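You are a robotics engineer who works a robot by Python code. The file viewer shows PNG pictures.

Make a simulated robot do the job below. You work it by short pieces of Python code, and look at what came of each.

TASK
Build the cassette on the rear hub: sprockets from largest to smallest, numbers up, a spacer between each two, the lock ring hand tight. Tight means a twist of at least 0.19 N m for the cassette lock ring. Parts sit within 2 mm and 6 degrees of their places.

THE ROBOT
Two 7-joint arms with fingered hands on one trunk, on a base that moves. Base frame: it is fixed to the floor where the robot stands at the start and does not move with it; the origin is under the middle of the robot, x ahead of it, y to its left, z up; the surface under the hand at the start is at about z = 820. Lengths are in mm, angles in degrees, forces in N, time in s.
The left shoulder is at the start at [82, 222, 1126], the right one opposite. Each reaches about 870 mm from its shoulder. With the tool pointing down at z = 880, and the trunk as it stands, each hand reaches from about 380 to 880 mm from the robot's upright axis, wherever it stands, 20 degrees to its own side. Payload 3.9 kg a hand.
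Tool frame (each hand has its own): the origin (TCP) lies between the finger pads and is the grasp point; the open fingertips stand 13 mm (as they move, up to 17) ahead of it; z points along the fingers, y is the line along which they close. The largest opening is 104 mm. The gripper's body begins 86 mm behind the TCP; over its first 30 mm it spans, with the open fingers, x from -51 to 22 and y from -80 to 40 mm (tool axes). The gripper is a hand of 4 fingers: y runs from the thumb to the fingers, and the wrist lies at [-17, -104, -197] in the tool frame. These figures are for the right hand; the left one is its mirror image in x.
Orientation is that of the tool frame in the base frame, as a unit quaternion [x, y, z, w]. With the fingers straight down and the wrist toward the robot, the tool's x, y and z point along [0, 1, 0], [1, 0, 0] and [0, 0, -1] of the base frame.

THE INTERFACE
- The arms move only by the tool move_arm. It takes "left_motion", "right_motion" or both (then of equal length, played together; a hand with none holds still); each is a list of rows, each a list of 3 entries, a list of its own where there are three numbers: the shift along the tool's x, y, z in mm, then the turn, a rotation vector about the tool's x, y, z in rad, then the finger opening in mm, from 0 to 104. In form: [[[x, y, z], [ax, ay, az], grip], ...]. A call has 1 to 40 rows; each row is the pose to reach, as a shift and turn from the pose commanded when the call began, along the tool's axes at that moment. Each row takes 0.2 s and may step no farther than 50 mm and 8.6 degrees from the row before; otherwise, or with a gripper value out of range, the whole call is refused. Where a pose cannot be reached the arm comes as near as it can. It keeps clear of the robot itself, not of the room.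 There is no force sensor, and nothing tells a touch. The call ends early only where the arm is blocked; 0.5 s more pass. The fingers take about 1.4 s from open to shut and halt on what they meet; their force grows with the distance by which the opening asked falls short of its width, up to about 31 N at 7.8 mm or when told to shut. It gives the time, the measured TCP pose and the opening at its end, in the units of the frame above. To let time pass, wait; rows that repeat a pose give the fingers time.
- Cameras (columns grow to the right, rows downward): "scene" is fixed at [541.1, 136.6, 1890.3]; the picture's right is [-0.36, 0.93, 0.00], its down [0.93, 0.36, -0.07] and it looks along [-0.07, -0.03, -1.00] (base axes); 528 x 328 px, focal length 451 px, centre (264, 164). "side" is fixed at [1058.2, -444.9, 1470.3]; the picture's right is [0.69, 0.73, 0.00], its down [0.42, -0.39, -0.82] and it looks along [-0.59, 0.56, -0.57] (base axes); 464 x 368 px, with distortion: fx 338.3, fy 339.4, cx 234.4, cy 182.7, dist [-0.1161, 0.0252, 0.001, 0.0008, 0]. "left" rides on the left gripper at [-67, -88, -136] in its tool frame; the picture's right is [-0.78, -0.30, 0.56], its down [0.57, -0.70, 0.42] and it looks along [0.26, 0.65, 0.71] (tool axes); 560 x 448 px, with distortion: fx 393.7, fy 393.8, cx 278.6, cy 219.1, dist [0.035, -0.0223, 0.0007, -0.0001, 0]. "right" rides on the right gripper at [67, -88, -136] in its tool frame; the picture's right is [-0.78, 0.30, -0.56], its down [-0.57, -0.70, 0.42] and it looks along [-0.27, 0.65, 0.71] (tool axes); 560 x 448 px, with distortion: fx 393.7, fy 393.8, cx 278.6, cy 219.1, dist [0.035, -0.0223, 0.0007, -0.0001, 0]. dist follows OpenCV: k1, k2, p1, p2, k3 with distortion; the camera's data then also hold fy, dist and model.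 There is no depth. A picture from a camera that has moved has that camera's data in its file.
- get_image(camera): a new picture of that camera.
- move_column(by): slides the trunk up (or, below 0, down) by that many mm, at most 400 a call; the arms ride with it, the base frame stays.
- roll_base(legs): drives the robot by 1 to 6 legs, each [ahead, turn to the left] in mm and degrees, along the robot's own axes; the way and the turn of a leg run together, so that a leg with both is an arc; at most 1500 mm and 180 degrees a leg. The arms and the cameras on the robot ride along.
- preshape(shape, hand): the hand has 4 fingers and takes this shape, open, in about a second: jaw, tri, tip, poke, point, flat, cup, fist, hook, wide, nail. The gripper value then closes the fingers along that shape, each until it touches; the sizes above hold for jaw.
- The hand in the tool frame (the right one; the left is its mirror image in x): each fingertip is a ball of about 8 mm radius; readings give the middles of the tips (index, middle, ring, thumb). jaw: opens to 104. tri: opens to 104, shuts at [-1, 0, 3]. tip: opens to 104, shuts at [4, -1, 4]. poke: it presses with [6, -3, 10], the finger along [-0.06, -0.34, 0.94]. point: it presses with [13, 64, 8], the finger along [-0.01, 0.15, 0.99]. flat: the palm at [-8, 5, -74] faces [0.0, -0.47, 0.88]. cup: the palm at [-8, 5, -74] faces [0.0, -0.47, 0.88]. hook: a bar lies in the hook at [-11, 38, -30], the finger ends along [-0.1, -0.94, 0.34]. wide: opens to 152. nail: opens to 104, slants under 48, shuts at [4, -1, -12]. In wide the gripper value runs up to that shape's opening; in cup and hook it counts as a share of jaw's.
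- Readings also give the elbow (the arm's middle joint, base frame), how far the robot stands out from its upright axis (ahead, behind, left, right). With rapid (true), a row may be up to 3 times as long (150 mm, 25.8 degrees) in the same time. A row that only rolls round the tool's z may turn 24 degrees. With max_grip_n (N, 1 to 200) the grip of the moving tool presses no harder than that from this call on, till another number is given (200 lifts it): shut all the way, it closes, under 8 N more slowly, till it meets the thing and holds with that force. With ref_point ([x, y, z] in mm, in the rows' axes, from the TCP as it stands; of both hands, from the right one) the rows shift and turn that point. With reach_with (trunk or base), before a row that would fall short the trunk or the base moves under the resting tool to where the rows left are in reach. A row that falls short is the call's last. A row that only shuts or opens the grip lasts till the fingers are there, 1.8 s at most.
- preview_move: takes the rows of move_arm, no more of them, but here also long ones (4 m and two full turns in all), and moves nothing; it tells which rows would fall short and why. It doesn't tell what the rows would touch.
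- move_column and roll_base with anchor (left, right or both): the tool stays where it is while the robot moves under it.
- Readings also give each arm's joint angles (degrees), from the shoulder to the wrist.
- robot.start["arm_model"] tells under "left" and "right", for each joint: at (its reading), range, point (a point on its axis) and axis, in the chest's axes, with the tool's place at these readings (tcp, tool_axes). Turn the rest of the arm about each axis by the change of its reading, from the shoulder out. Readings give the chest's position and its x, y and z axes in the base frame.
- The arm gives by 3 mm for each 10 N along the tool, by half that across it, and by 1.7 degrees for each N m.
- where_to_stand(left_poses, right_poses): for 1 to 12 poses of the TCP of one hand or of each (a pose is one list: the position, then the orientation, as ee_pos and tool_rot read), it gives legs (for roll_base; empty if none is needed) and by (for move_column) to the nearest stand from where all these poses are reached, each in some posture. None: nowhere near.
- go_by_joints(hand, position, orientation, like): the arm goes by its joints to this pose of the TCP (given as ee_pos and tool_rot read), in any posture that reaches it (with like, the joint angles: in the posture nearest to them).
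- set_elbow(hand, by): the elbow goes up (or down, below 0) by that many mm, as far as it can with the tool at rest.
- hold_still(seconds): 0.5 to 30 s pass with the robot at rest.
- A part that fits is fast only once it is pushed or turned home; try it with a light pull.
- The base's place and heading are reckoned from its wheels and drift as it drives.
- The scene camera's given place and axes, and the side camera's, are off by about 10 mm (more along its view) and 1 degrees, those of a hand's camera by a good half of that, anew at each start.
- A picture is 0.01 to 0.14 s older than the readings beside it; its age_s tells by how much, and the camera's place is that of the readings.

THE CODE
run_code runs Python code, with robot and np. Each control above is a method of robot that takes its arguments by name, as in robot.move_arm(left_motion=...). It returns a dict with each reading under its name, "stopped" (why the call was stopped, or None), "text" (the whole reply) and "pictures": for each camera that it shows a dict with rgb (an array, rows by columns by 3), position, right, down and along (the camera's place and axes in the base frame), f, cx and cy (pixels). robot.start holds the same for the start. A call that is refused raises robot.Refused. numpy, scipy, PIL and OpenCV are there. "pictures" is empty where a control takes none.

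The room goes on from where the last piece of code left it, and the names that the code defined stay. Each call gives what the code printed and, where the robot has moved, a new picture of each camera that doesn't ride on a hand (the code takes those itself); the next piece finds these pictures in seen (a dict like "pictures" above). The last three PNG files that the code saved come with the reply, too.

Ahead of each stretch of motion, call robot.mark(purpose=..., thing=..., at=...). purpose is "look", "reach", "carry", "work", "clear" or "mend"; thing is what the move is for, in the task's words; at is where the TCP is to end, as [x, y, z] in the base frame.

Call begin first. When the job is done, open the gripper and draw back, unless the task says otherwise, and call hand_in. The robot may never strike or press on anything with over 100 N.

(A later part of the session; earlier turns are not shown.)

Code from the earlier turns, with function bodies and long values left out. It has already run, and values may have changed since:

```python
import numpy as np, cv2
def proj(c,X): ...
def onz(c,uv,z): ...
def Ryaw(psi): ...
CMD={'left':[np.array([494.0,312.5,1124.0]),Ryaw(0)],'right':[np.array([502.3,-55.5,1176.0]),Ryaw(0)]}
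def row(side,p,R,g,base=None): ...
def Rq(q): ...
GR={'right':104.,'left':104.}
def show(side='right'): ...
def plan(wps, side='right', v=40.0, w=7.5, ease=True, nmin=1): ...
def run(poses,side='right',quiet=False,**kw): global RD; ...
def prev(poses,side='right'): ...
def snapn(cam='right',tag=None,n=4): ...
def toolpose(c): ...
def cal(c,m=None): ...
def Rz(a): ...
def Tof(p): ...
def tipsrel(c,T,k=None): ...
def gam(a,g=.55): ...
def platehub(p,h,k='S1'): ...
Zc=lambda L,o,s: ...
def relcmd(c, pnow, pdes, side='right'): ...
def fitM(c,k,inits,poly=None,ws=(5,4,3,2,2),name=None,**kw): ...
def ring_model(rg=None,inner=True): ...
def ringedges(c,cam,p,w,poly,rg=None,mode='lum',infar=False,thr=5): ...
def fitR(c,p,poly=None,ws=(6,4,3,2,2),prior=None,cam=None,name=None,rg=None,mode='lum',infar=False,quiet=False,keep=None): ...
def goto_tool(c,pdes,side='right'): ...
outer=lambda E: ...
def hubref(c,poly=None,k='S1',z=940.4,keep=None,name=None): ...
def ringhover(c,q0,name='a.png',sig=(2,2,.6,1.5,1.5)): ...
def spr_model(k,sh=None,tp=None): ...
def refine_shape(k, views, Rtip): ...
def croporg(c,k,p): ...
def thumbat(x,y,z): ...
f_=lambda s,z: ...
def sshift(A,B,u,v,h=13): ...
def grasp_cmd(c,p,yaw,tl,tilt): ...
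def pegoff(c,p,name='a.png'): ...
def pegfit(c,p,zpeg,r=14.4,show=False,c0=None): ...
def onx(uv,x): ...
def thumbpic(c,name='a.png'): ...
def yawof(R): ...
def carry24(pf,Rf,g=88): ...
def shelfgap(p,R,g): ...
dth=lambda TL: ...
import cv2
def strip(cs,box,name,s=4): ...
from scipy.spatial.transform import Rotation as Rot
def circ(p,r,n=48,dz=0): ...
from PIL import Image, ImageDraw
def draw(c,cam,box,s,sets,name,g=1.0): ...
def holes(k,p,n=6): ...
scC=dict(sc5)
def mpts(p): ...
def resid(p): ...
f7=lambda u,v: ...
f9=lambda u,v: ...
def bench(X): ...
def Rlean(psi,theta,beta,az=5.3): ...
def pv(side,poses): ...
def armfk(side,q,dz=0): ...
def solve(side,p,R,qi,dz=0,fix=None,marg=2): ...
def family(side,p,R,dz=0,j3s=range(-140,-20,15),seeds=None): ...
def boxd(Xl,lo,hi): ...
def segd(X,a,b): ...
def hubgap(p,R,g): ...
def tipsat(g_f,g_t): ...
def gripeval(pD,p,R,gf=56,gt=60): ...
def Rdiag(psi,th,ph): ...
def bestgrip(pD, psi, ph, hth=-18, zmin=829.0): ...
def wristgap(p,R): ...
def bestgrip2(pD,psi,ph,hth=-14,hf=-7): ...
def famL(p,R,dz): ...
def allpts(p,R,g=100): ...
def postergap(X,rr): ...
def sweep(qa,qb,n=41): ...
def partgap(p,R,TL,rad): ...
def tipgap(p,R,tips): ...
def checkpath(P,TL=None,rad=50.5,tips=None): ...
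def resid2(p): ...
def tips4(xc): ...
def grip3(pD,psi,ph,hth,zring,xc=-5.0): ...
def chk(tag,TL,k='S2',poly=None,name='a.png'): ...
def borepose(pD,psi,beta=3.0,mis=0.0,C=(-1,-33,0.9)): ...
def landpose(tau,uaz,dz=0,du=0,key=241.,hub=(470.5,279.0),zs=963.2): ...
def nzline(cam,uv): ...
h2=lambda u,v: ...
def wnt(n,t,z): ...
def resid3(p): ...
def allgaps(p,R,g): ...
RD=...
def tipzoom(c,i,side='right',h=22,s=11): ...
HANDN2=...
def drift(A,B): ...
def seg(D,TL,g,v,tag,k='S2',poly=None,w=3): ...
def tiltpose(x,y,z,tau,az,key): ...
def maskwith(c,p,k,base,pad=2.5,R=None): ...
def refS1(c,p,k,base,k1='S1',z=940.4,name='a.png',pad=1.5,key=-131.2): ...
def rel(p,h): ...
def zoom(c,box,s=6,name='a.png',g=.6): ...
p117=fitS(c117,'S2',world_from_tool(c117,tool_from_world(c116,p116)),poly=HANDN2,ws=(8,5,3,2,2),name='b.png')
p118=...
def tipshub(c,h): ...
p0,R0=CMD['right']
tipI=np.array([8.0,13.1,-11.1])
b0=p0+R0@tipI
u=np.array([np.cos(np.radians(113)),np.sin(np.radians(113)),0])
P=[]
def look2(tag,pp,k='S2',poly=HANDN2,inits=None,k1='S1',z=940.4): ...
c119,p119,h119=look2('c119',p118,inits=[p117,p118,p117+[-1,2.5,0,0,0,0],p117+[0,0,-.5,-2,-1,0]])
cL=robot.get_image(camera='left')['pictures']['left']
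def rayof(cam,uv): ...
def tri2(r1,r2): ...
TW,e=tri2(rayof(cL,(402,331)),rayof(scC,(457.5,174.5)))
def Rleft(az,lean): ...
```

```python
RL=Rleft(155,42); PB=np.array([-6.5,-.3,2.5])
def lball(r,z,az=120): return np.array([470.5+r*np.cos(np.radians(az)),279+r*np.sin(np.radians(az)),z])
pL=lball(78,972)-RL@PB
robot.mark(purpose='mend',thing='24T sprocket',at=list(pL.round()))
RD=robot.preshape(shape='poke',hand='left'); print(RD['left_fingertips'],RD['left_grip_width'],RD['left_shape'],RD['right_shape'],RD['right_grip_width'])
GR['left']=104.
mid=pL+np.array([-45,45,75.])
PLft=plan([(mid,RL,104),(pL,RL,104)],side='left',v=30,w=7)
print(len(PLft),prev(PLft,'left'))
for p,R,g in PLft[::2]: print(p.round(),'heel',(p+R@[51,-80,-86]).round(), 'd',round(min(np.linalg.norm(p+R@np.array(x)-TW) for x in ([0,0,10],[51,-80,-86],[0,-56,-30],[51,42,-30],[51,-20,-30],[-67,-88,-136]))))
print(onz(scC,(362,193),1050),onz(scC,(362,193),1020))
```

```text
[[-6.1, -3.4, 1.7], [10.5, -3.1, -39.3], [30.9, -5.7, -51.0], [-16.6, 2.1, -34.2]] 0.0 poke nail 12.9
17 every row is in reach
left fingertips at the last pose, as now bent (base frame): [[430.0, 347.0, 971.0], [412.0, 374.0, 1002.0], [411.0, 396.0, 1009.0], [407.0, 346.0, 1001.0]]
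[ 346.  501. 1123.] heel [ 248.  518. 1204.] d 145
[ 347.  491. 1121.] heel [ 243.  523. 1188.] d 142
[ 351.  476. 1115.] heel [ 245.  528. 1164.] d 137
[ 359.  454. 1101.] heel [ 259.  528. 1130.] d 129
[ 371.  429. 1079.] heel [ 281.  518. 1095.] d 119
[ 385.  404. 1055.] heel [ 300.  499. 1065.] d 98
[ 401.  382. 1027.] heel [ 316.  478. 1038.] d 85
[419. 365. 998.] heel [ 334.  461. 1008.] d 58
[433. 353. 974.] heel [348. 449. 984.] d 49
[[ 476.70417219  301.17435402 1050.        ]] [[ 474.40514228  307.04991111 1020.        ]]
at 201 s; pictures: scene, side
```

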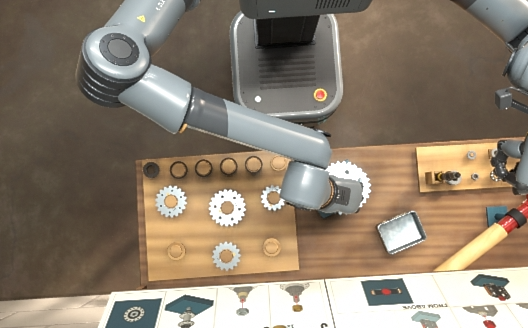

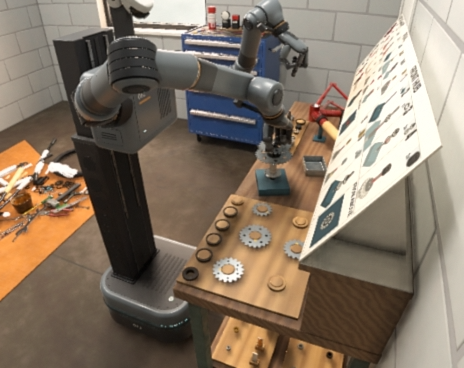

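```python
def run2(PLf,PRt,**kw):
    global RD
    n=max(len(PLf),len(PRt)); PLf=PLf+[PLf[-1]]*(n-len(PLf)); PRt=PRt+[PRt[-1]]*(n-len(PRt))
    RD=robot.move_arm(left_motion=[row('left',*x) for x in PLf],right_motion=[row('right',*x) for x in PRt],**kw)
    for s,Pq in (('left',PLf),('right',PRt)): CMD[s]=[np.array(Pq[-1][0],float),Pq[-1][1]]; GR[s]=Pq[-1][2]
    if RD['stopped'] or 'short' in RD['text']: print('!!',RD['text'])
    show('left'); show('right')
PB=np.array([-6.1,-3.4,1.7]); pL=lball(76,970)-RL@PB; mid=pL+np.array([-45,35,75.])
PLft=plan([(mid,RL,104),(pL,RL,104)],side='left',v=30,w=7)
p0,R0=CMD['right']; pc=p119[:3]+(np.array([470.5,279,940.7])-h119[:3])*0
dR=Rz(-1.8); d=p119[:3]-h119[:3]
tp_,_=toolpose(c119); arm=tp_-p119[:3]
p1=p0+(dR@arm-arm)+np.array([-d[0]-.2,-d[1]+.5,2.0]); R1=dR@R0
PRt=[(p0+[0,0,2.0],R0,12.5)]+[(p0+[0,0,2.0]+(p1-p0-[0,0,2.0])*f,Rz(-1.8*f)@R0,12.5) for f in (.25,.5,.75,1)]
run2(PLft,PRt)
c120,p120,h120=look2('c120',p119+[2.5,-5.3,2,0,0,-1.8])
cl=snapn('left','l120',2); Image.fromarray(cv2.resize(gam(cl['rgb'],.7),None,fx=2,fy=2,interpolation=cv2.INTER_CUBIC)).save('c.png')
```

```text
t 205.3 stop None pos [437.3, 350.0, 974.2] d [1.  0.2 0.7] yaw -25.1 drot [0.24 0.12 0.06] grip 0.0
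   tips [[-5.5, -9.9, -0.4], [11.4, -2.7, -44.7], [29.8, -7.2, -53.9], [-16.7, -1.7, -35.4]] q [-0.8, 23.9, 4.2, 137.8, 68.3, -61.2, -24.8] elbow [-25.5, 357.2, 858.1] chest [38.4, 8.0, 1123.5]
t 205.3 stop None pos [485.0, 252.9, 966.0] d [ 0.8  0.3 -0.5] yaw 99.6 drot [-0.07  0.45  0.08] grip 12.6
   tips [[8.8, 13.7, -12.2], [-10.7, -4.4, -45.5], [-30.3, -7.0, -53.9], [0.6, -16.5, -13.2]] q [118.3, 53.8, -106.7, 113.8, 117.6, -35.7, -3.8] elbow [458.6, -147.8, 1302.0] chest [38.4, 8.0, 1123.5]
score 74 S2 [ 469.99  278.59  971.93    1.9    -1.25 -131.62] 51 med 0.09 [0.04 0.13 0.22 0.12 0.23 0.08]
score 53 S1 [ 469.97  278.44  941.22    0.03    0.04 -130.82] 22 med 0.11 [0.07 0.11 0.18 0.13 0.14 0.1 ]
rel [ 0.02  0.15 30.7 ] tilt 2.3 az 237 along u -0.13 v 0.07 dkey -0.80
   tip r 11.7 ang 62.1 h 5.0 
   tip r 32.9 ang 93.3 h 40.5 
   tip r 49.1 ang 109.5 h 49.0 
   tip r 42.5 ang 65.4 h 10.5 
   in tool [10.97 25.86 -8.92] axis [ 0.57 -8.61] tool [485.35 254.05 966.4 ]
   tip 0 hub r 11.7 az 290 over rim 11.3
   tip 1 hub r 33.0 az 319 over rim 46.9
   tip 3 hub r 42.6 az 293 over rim 16.1
at 205 s; pictures: scene, side, a.png, b.png, c.png
```

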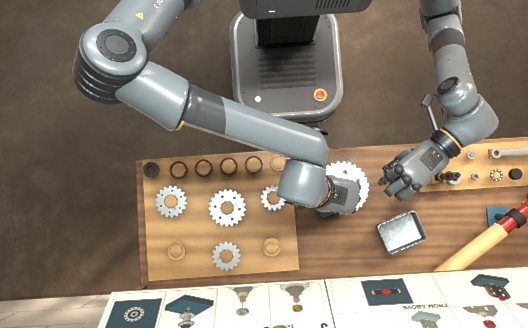

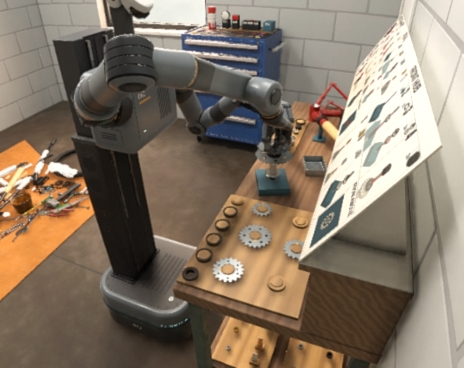

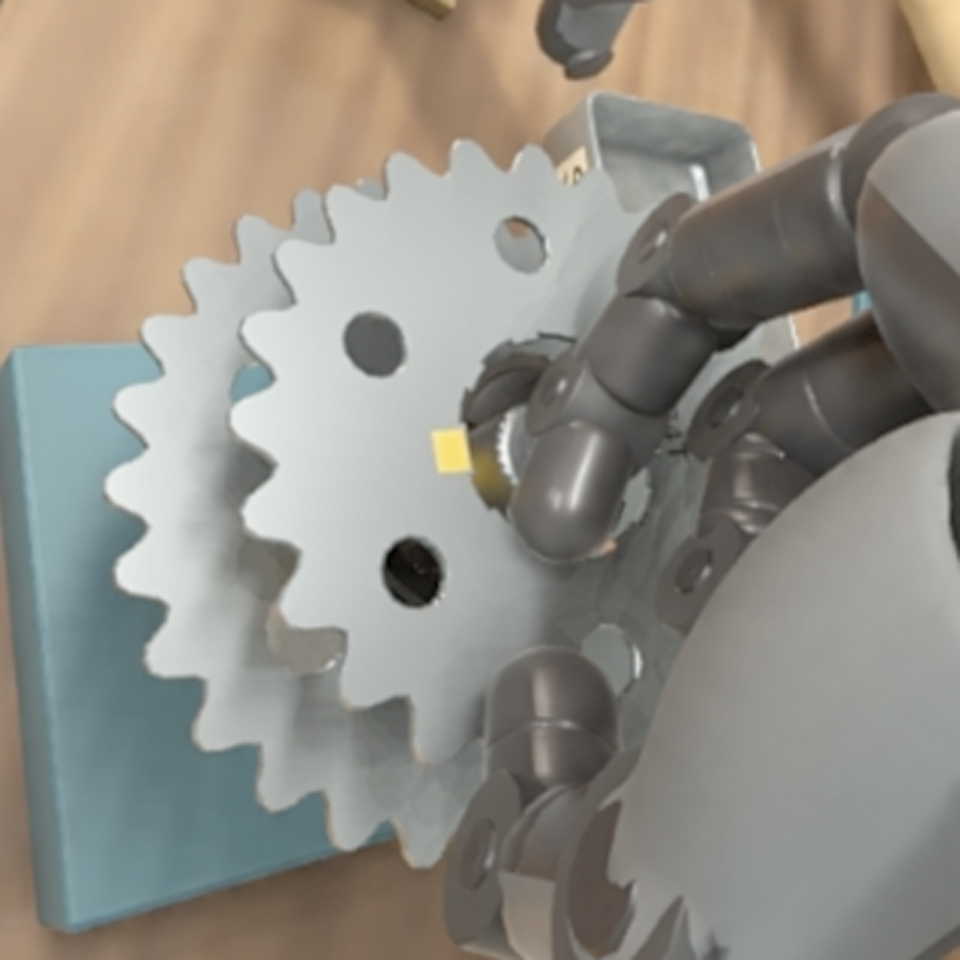

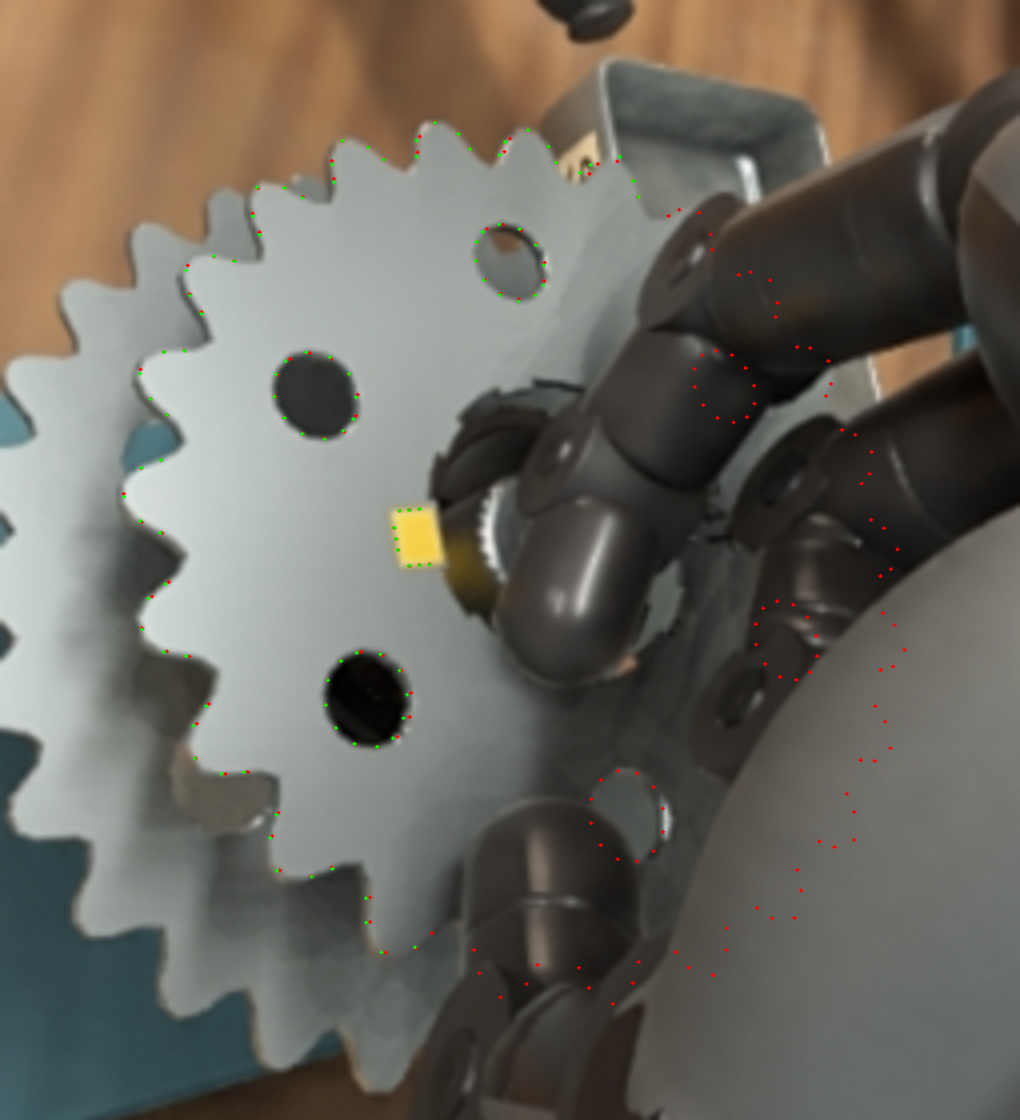

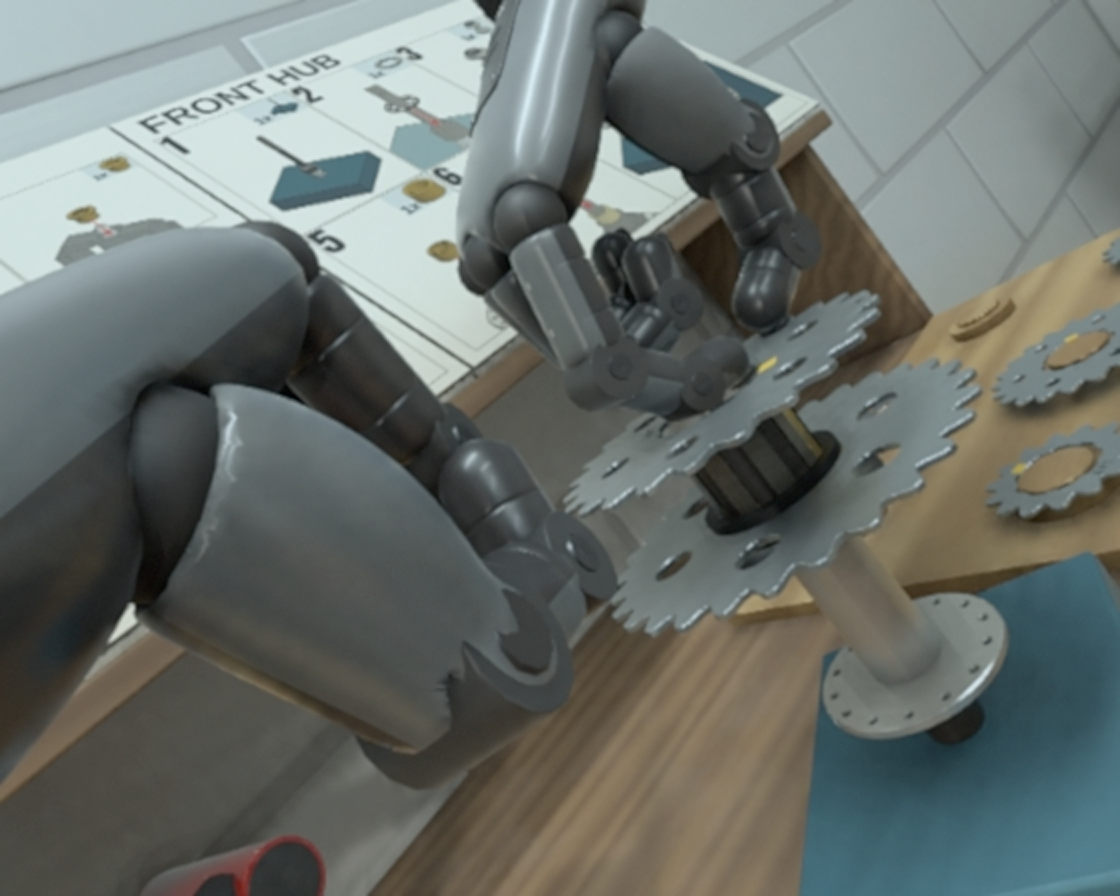

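```python
cl=snapn('left','l120',6)
zoom(cl,(270,130,450,290),6,'a.png',.6)
zoom(c120,(250,40,370,180),7,'b.png',.6)
print(cl['position'],cl['along'])
```

```text
[ 267.   356.1 1016.6] [ 0.9817 -0.1626 -0.0987]
at 205 s; pictures: a.png, b.png
```

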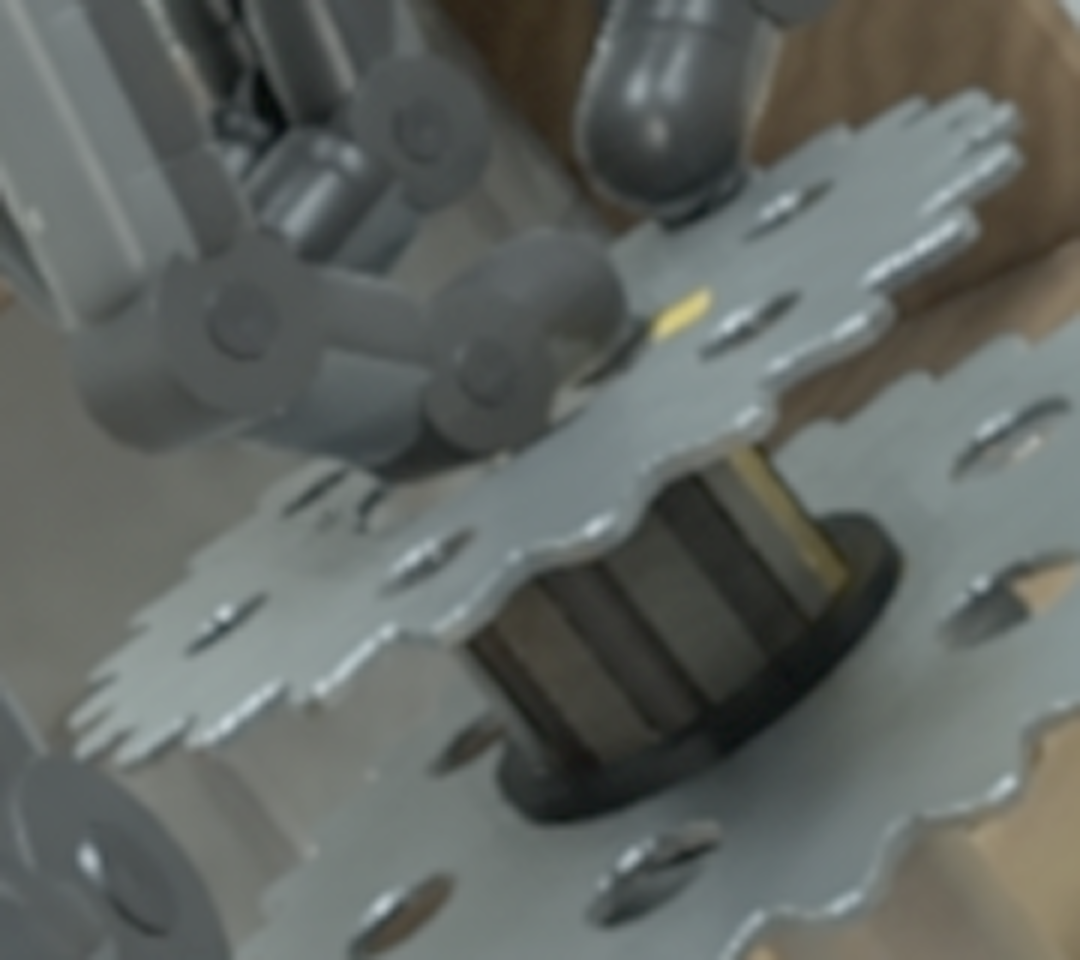

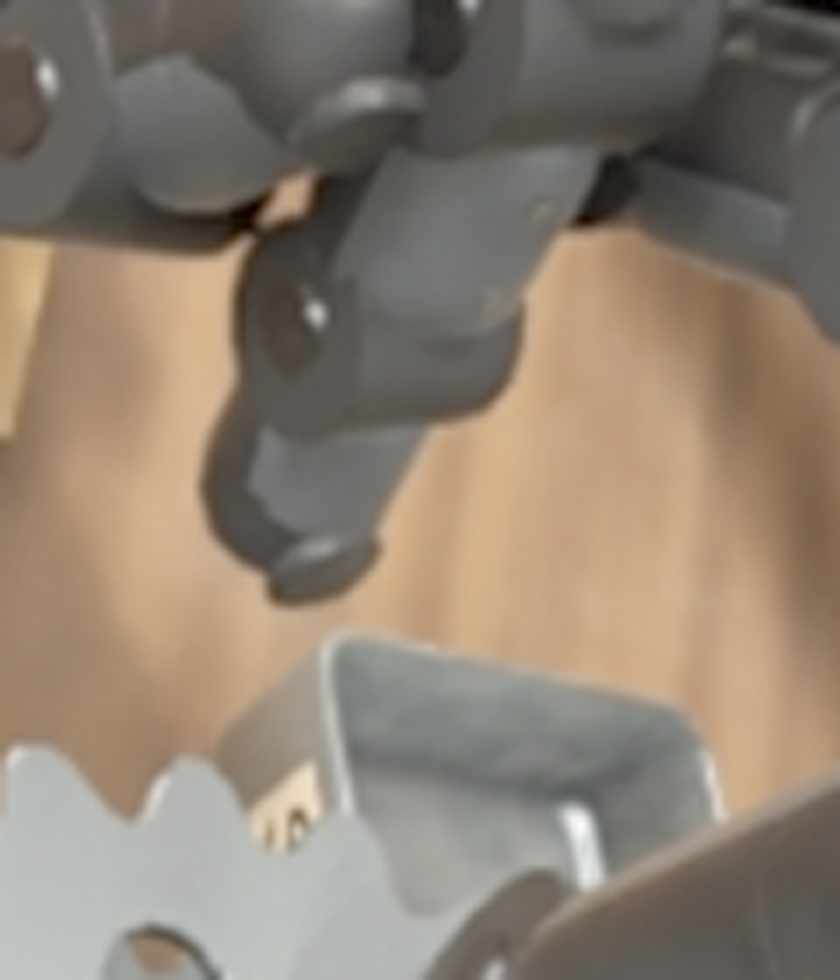

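```python
def ltip(): return np.array(RD['left_ee_pos'])+Rq(RD['left_tool_rot'])@np.array(RD['left_fingertips'][0])
print(ltip(), proj(cal(c120),ltip()))
PB=np.array([-5.5,-9.9,-0.4])
def movepart(c,p,pdes):
    return relcmd(c,p,pdes)
pd=p120.copy(); pd[2]-=1.9; pd[3]=p120[3]-0.8; pd[4]=p120[4]+1.7; pd[5]+=0.7; pd[:2]=h120[:2]+0.3*np.array([-.39,.92])
p1,R1=relcmd(c120,p120,pd); print(pd.round(2),(p1-CMD['right'][0]).round(2))
tgt=lball(48.5+8.3+3,968.5,116)-RL@PB
PLft=plan([(tgt,RL,104)],side='left',v=6,nmin=4)
PRt=plan([(p1,R1,12.5)],nmin=3)
run2(PLft,PRt)
c121,p121,h121=look2('c121',pd)
print('ltip',ltip().round(1), proj(cal(c121),ltip()))
cl=snapn('left','l121',4); zoom(cl,(270,130,450,310),6,'c.png',.6); zoom(c121,(230,70,350,210),7,'b.png',.6)
```

```text
[428.05438889 348.25399026 967.88413703] [[289.39031721 109.3280457 ]]
[ 469.86  278.72  970.03    1.1     0.45 -130.92] [ 0.01  0.24 -2.01]
t 206.6 stop None pos [454.8, 334.3, 974.7] d [ 1.3 -0.2 -0.1] yaw -25.1 drot [0.24 0.12 0.06] grip 0.0
   tips [[-5.5, -9.9, -0.4], [11.4, -2.7, -44.7], [29.8, -7.2, -53.9], [-16.7, -1.7, -35.4]] q [1.6, 22.5, 0.2, 137.0, 63.5, -60.5, -22.7] elbow [-10.9, 356.4, 856.7] chest [38.5, 8.0, 1123.2]
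t 206.6 stop None pos [484.7, 252.1, 964.4] d [ 0.4 -0.7 -0.1] yaw 100.2 drot [-0.08  0.1  -0.27] grip 11.6
   tips [[7.9, 12.9, -11.5], [-10.7, -4.4, -45.5], [-30.3, -7.0, -53.9], [0.4, -14.9, -13.3]] q [116.8, 53.5, -105.1, 112.1, 119.7, -37.7, -6.1] elbow [461.9, -144.0, 1293.3] chest [38.5, 8.0, 1123.2]
score 77 S2 [ 468.77  278.08  967.9    -1.53   -0.8  -131.27] 51 med 0.08 [0.04 0.13 0.23 0.12 0.21 0.08]
score 49 S1 [ 468.73  277.77  940.15   -0.      0.02 -130.82] 23 med 0.07 [0.07 0.09 0.18 0.13 0.13 0.1 ]
rel [ 0.04  0.31 27.75] tilt 1.7 az 118 along u 0.26 v 0.18 dkey -0.45
   tip r 13.3 ang 65.3 h 5.2 
   tip r 34.9 ang 91.4 h 40.5 
   tip r 50.8 ang 107.3 h 48.8 
   tip r 41.8 ang 66.3 h 9.7 
   in tool [11.01 26.28 -7.53] axis [ 0.98 -5.77] tool [484.3  253.38 963.74]
   tip 0 hub r 12.9 az 295 over rim 9.2
   tip 1 hub r 33.6 az 321 over rim 45.0
   tip 3 hub r 41.2 az 295 over rim 14.5
ltip [445.6 332.6 968.4] [[304.87347003 146.56938213]]
at 207 s; pictures: scene, side, a.png, c.png, b.png
```

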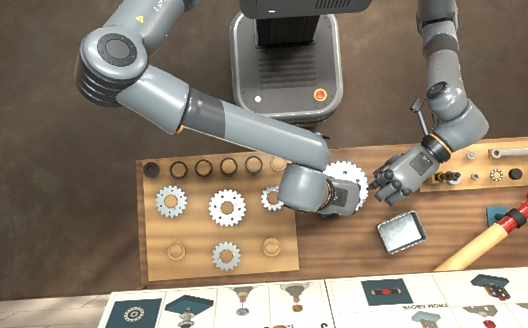

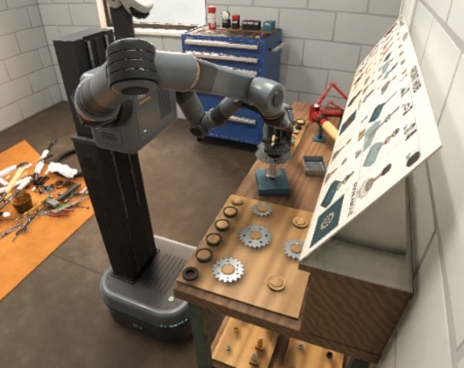

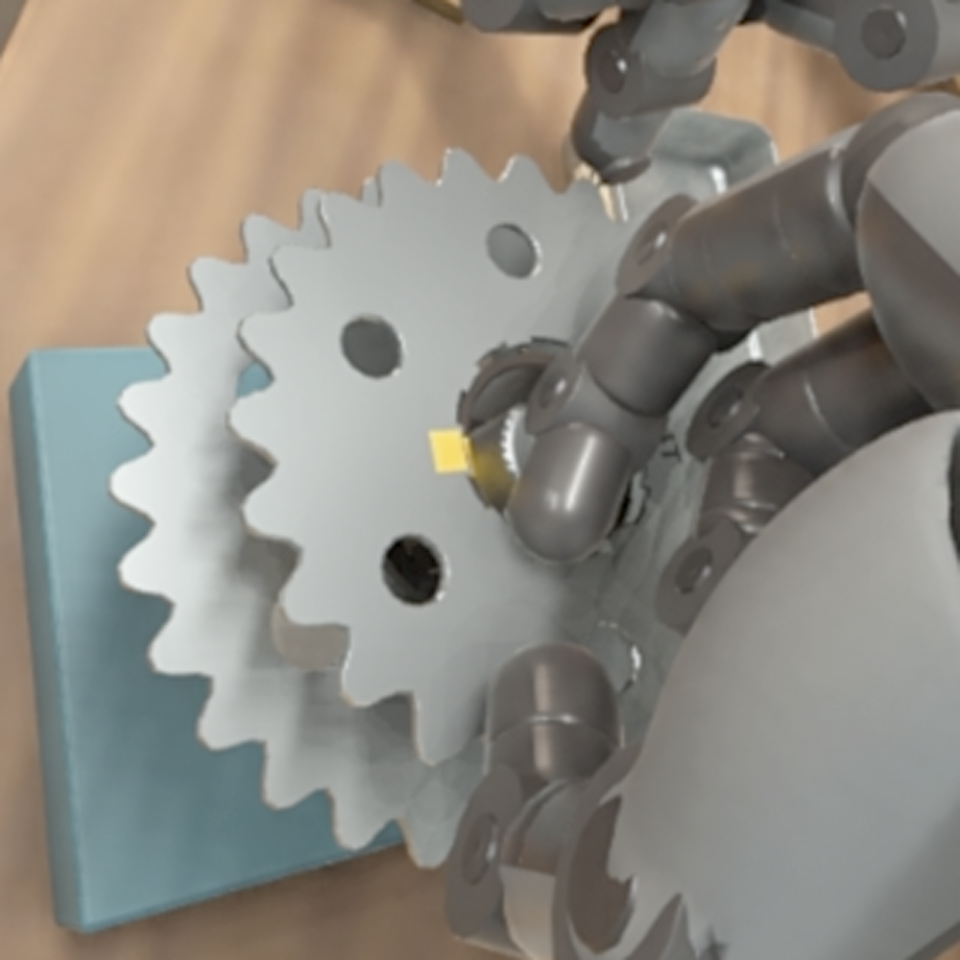

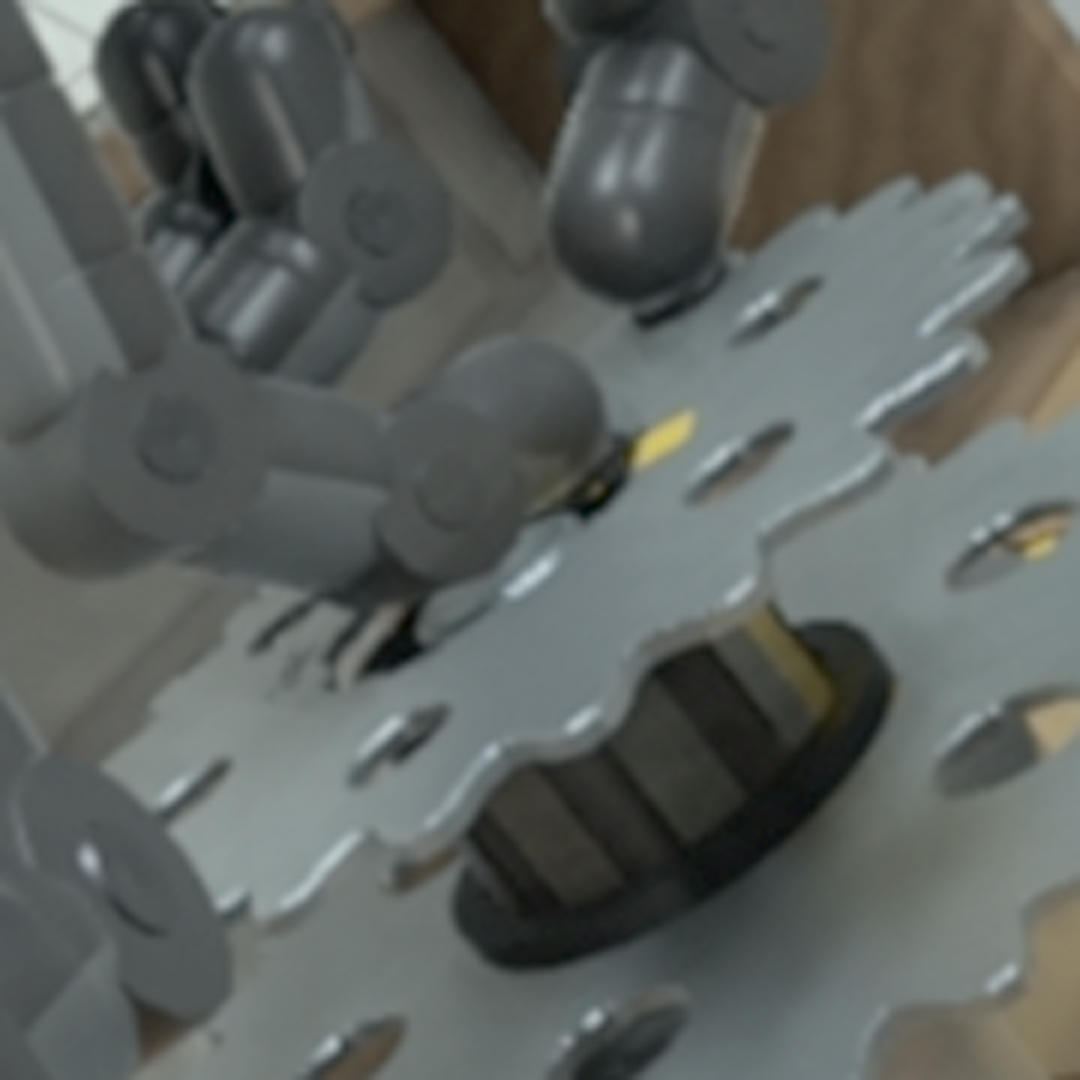

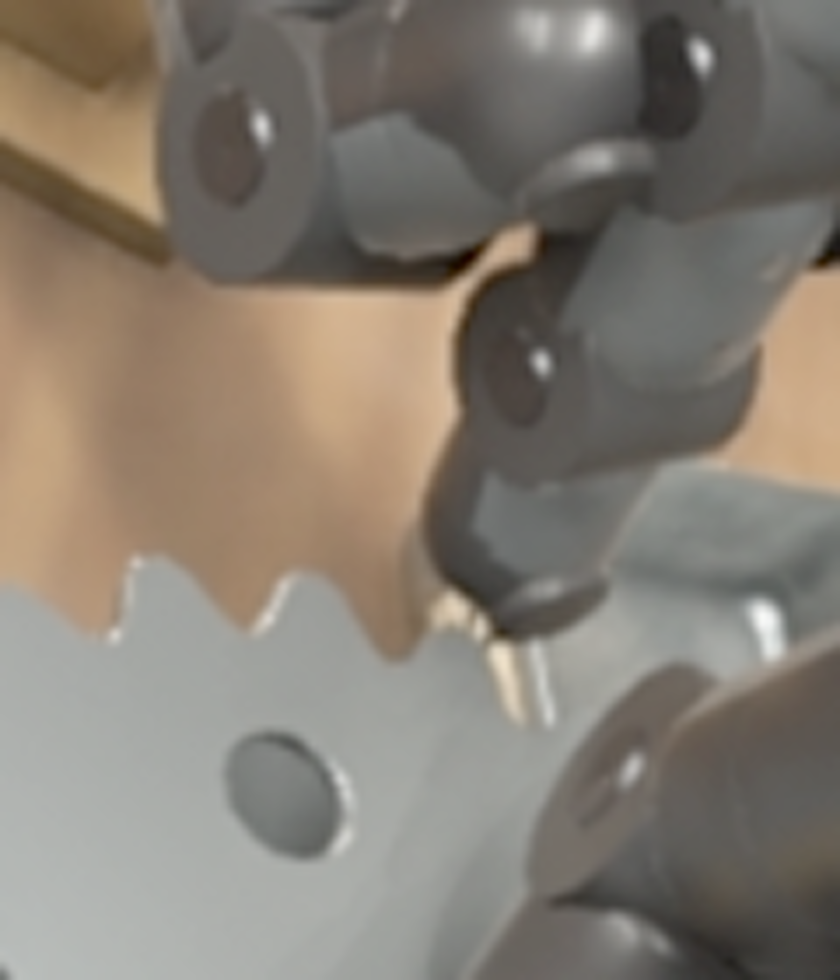

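```python
uL=np.array([np.cos(np.radians(113)),np.sin(np.radians(113)),0])
pl0,RL0=CMD['left']
run([(pl0+[0,0,-3],RL0,104),(pl0-1.0*uL+[0,0,-5.5],RL0,104),(pl0-2.8*uL+[0,0,-5.8],RL0,104)],side='left')
c122,p122,h122=look2('c122',p121)
print('ltip',ltip().round(1), proj(cal(c122),ltip()))
zoom(c122,(230,70,350,210),7,'b.png',.6)
```

```text
t 207.5 stop None pos [455.5, 331.5, 968.9] d [ 0.9 -0.4 -0.1] yaw -25.1 drot [0.24 0.12 0.06] grip 0.0
   tips [[-5.5, -9.9, -0.4], [11.4, -2.7, -44.7], [29.8, -7.2, -53.9], [-16.7, -1.7, -35.4]] q [0.9, 22.1, -0.7, 136.8, 62.9, -59.8, -23.3] elbow [-13.3, 350.3, 856.0] chest [38.5, 8.0, 1123.2]
score 71 S2 [ 468.74  277.23  969.95    0.73   -0.01 -130.02] 50 med 0.11 [0.04 0.14 0.25 0.12 0.24 0.08]
score 49 S1 [ 468.78  277.7   940.27    0.03    0.05 -130.85] 23 med 0.04 [0.08 0.1  0.18 0.13 0.13 0.1 ]
rel [-0.04 -0.47 29.68] tilt 0.7 az 269 along u 0.47 v 0.04 dkey 0.82
   tip r 11.9 ang 64.0 h 3.8 
   tip r 32.9 ang 92.8 h 39.8 
   tip r 49.2 ang 108.8 h 48.3 
   tip r 40.4 ang 65.9 h 9.8 
   in tool [11.24 25.21 -9.33] axis [ 0.58 -8.11] tool [484.33 253.39 963.86]
   tip 0 hub r 12.4 az 293 over rim 9.2
   tip 1 hub r 33.5 az 321 over rim 45.0
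   tip 3 hub r 40.9 az 295 over rim 14.8
ltip [446.3 329.8 962.6] [[297.01648877 155.60797373]]
at 208 s; pictures: scene, side, a.png, b.png
```

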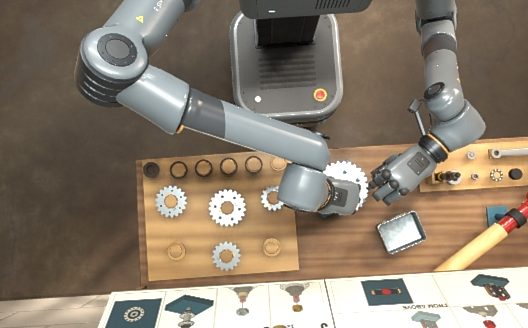

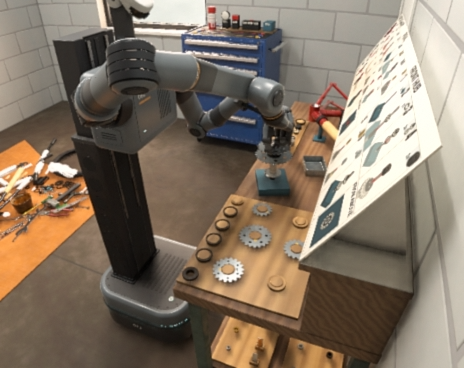

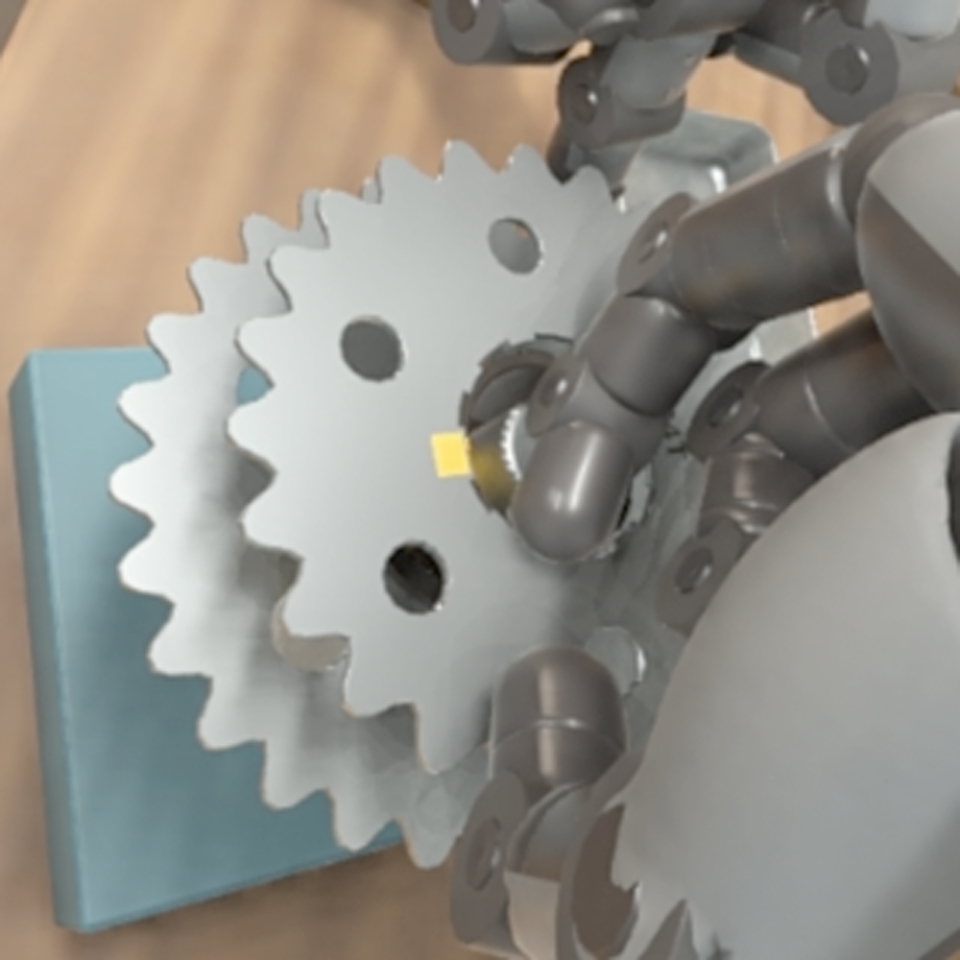

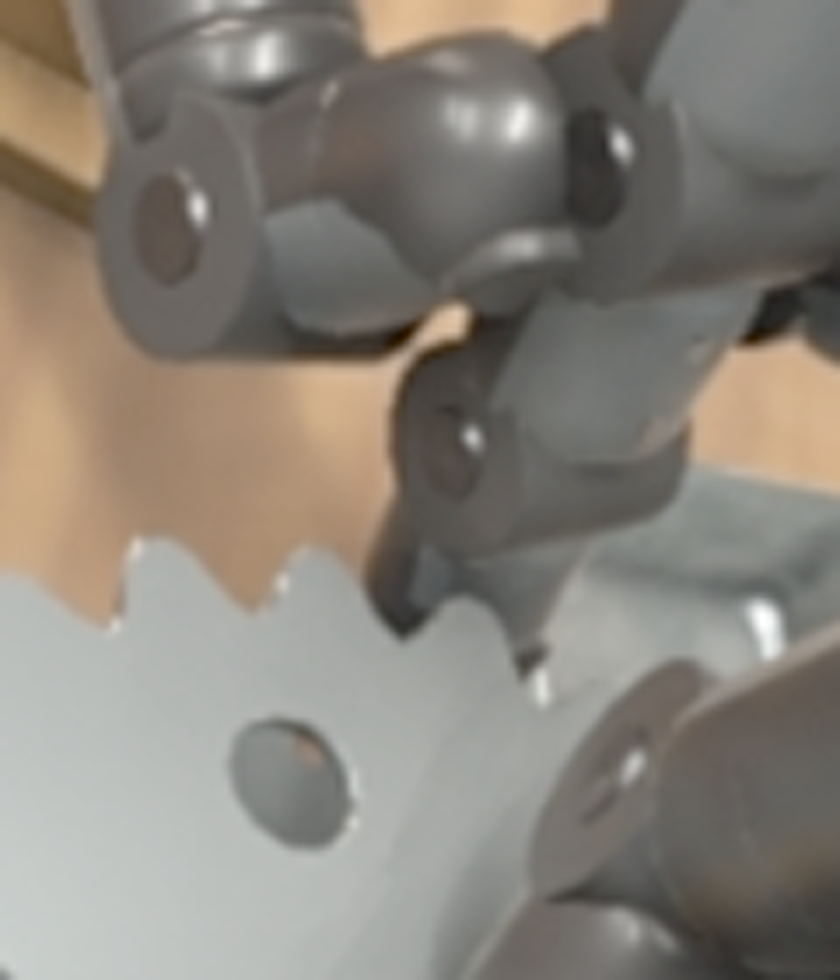

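```python
p0,R0=CMD['right']
run([(p0,R0,17.5)])
c123,p123,h123=look2('c123',p122,inits=[p122,p121,p121+[0,0,-2,-4,-2,0],p121+[0,0,-5,0,0,0]])
cl=snapn('left','l123',2); zoom(cl,(270,130,450,310),6,'c.png',.6)
```

```text
t 208.4 stop None pos [484.6, 252.2, 964.9] d [ 0.3 -0.6  0.4] yaw 100.0 drot [ 0.04 -0.01 -0.38] grip 20.4
   tips [[9.0, 15.6, -12.0], [-10.7, -4.4, -45.5], [-30.3, -7.0, -53.9], [-0.5, -18.8, -13.2]] q [116.8, 53.5, -105.0, 112.1, 119.8, -37.7, -6.1] elbow [463.7, -144.1, 1297.2] chest [38.3, 7.9, 1123.2]
score 91 S2 [ 467.74  277.13  963.59   15.45  -12.12 -128.74] 65 med 0.11 [0.05 0.1  0.23 0.17 0.34 0.07]
score 50 S1 [ 468.66  277.82  940.21   -0.03    0.   -130.77] 22 med 0.07 [0.07 0.12 0.17 0.12 0.13 0.1 ]
rel [-0.92 -0.69 23.38] tilt 19.6 az 232 along u 1.11 v 0.30 dkey 2.02
   tip r 8.9 ang 90.6 h 11.4 
   tip r 37.5 ang 116.3 h 43.4 
   tip r 57.7 ang 124.3 h 46.9 
   tip r 42.5 ang 73.1 h 21.8 
   in tool [11.98 26.07 -2.52] axis [ 14.76 -19.63] tool [484.12 253.45 964.34]
   tip 0 hub r 9.9 az 292 over rim 9.9
   tip 1 hub r 33.5 az 321 over rim 45.5
   tip 3 hub r 45.2 az 295 over rim 15.4
at 208 s; pictures: scene, side, a.png, b.png, c.png
```

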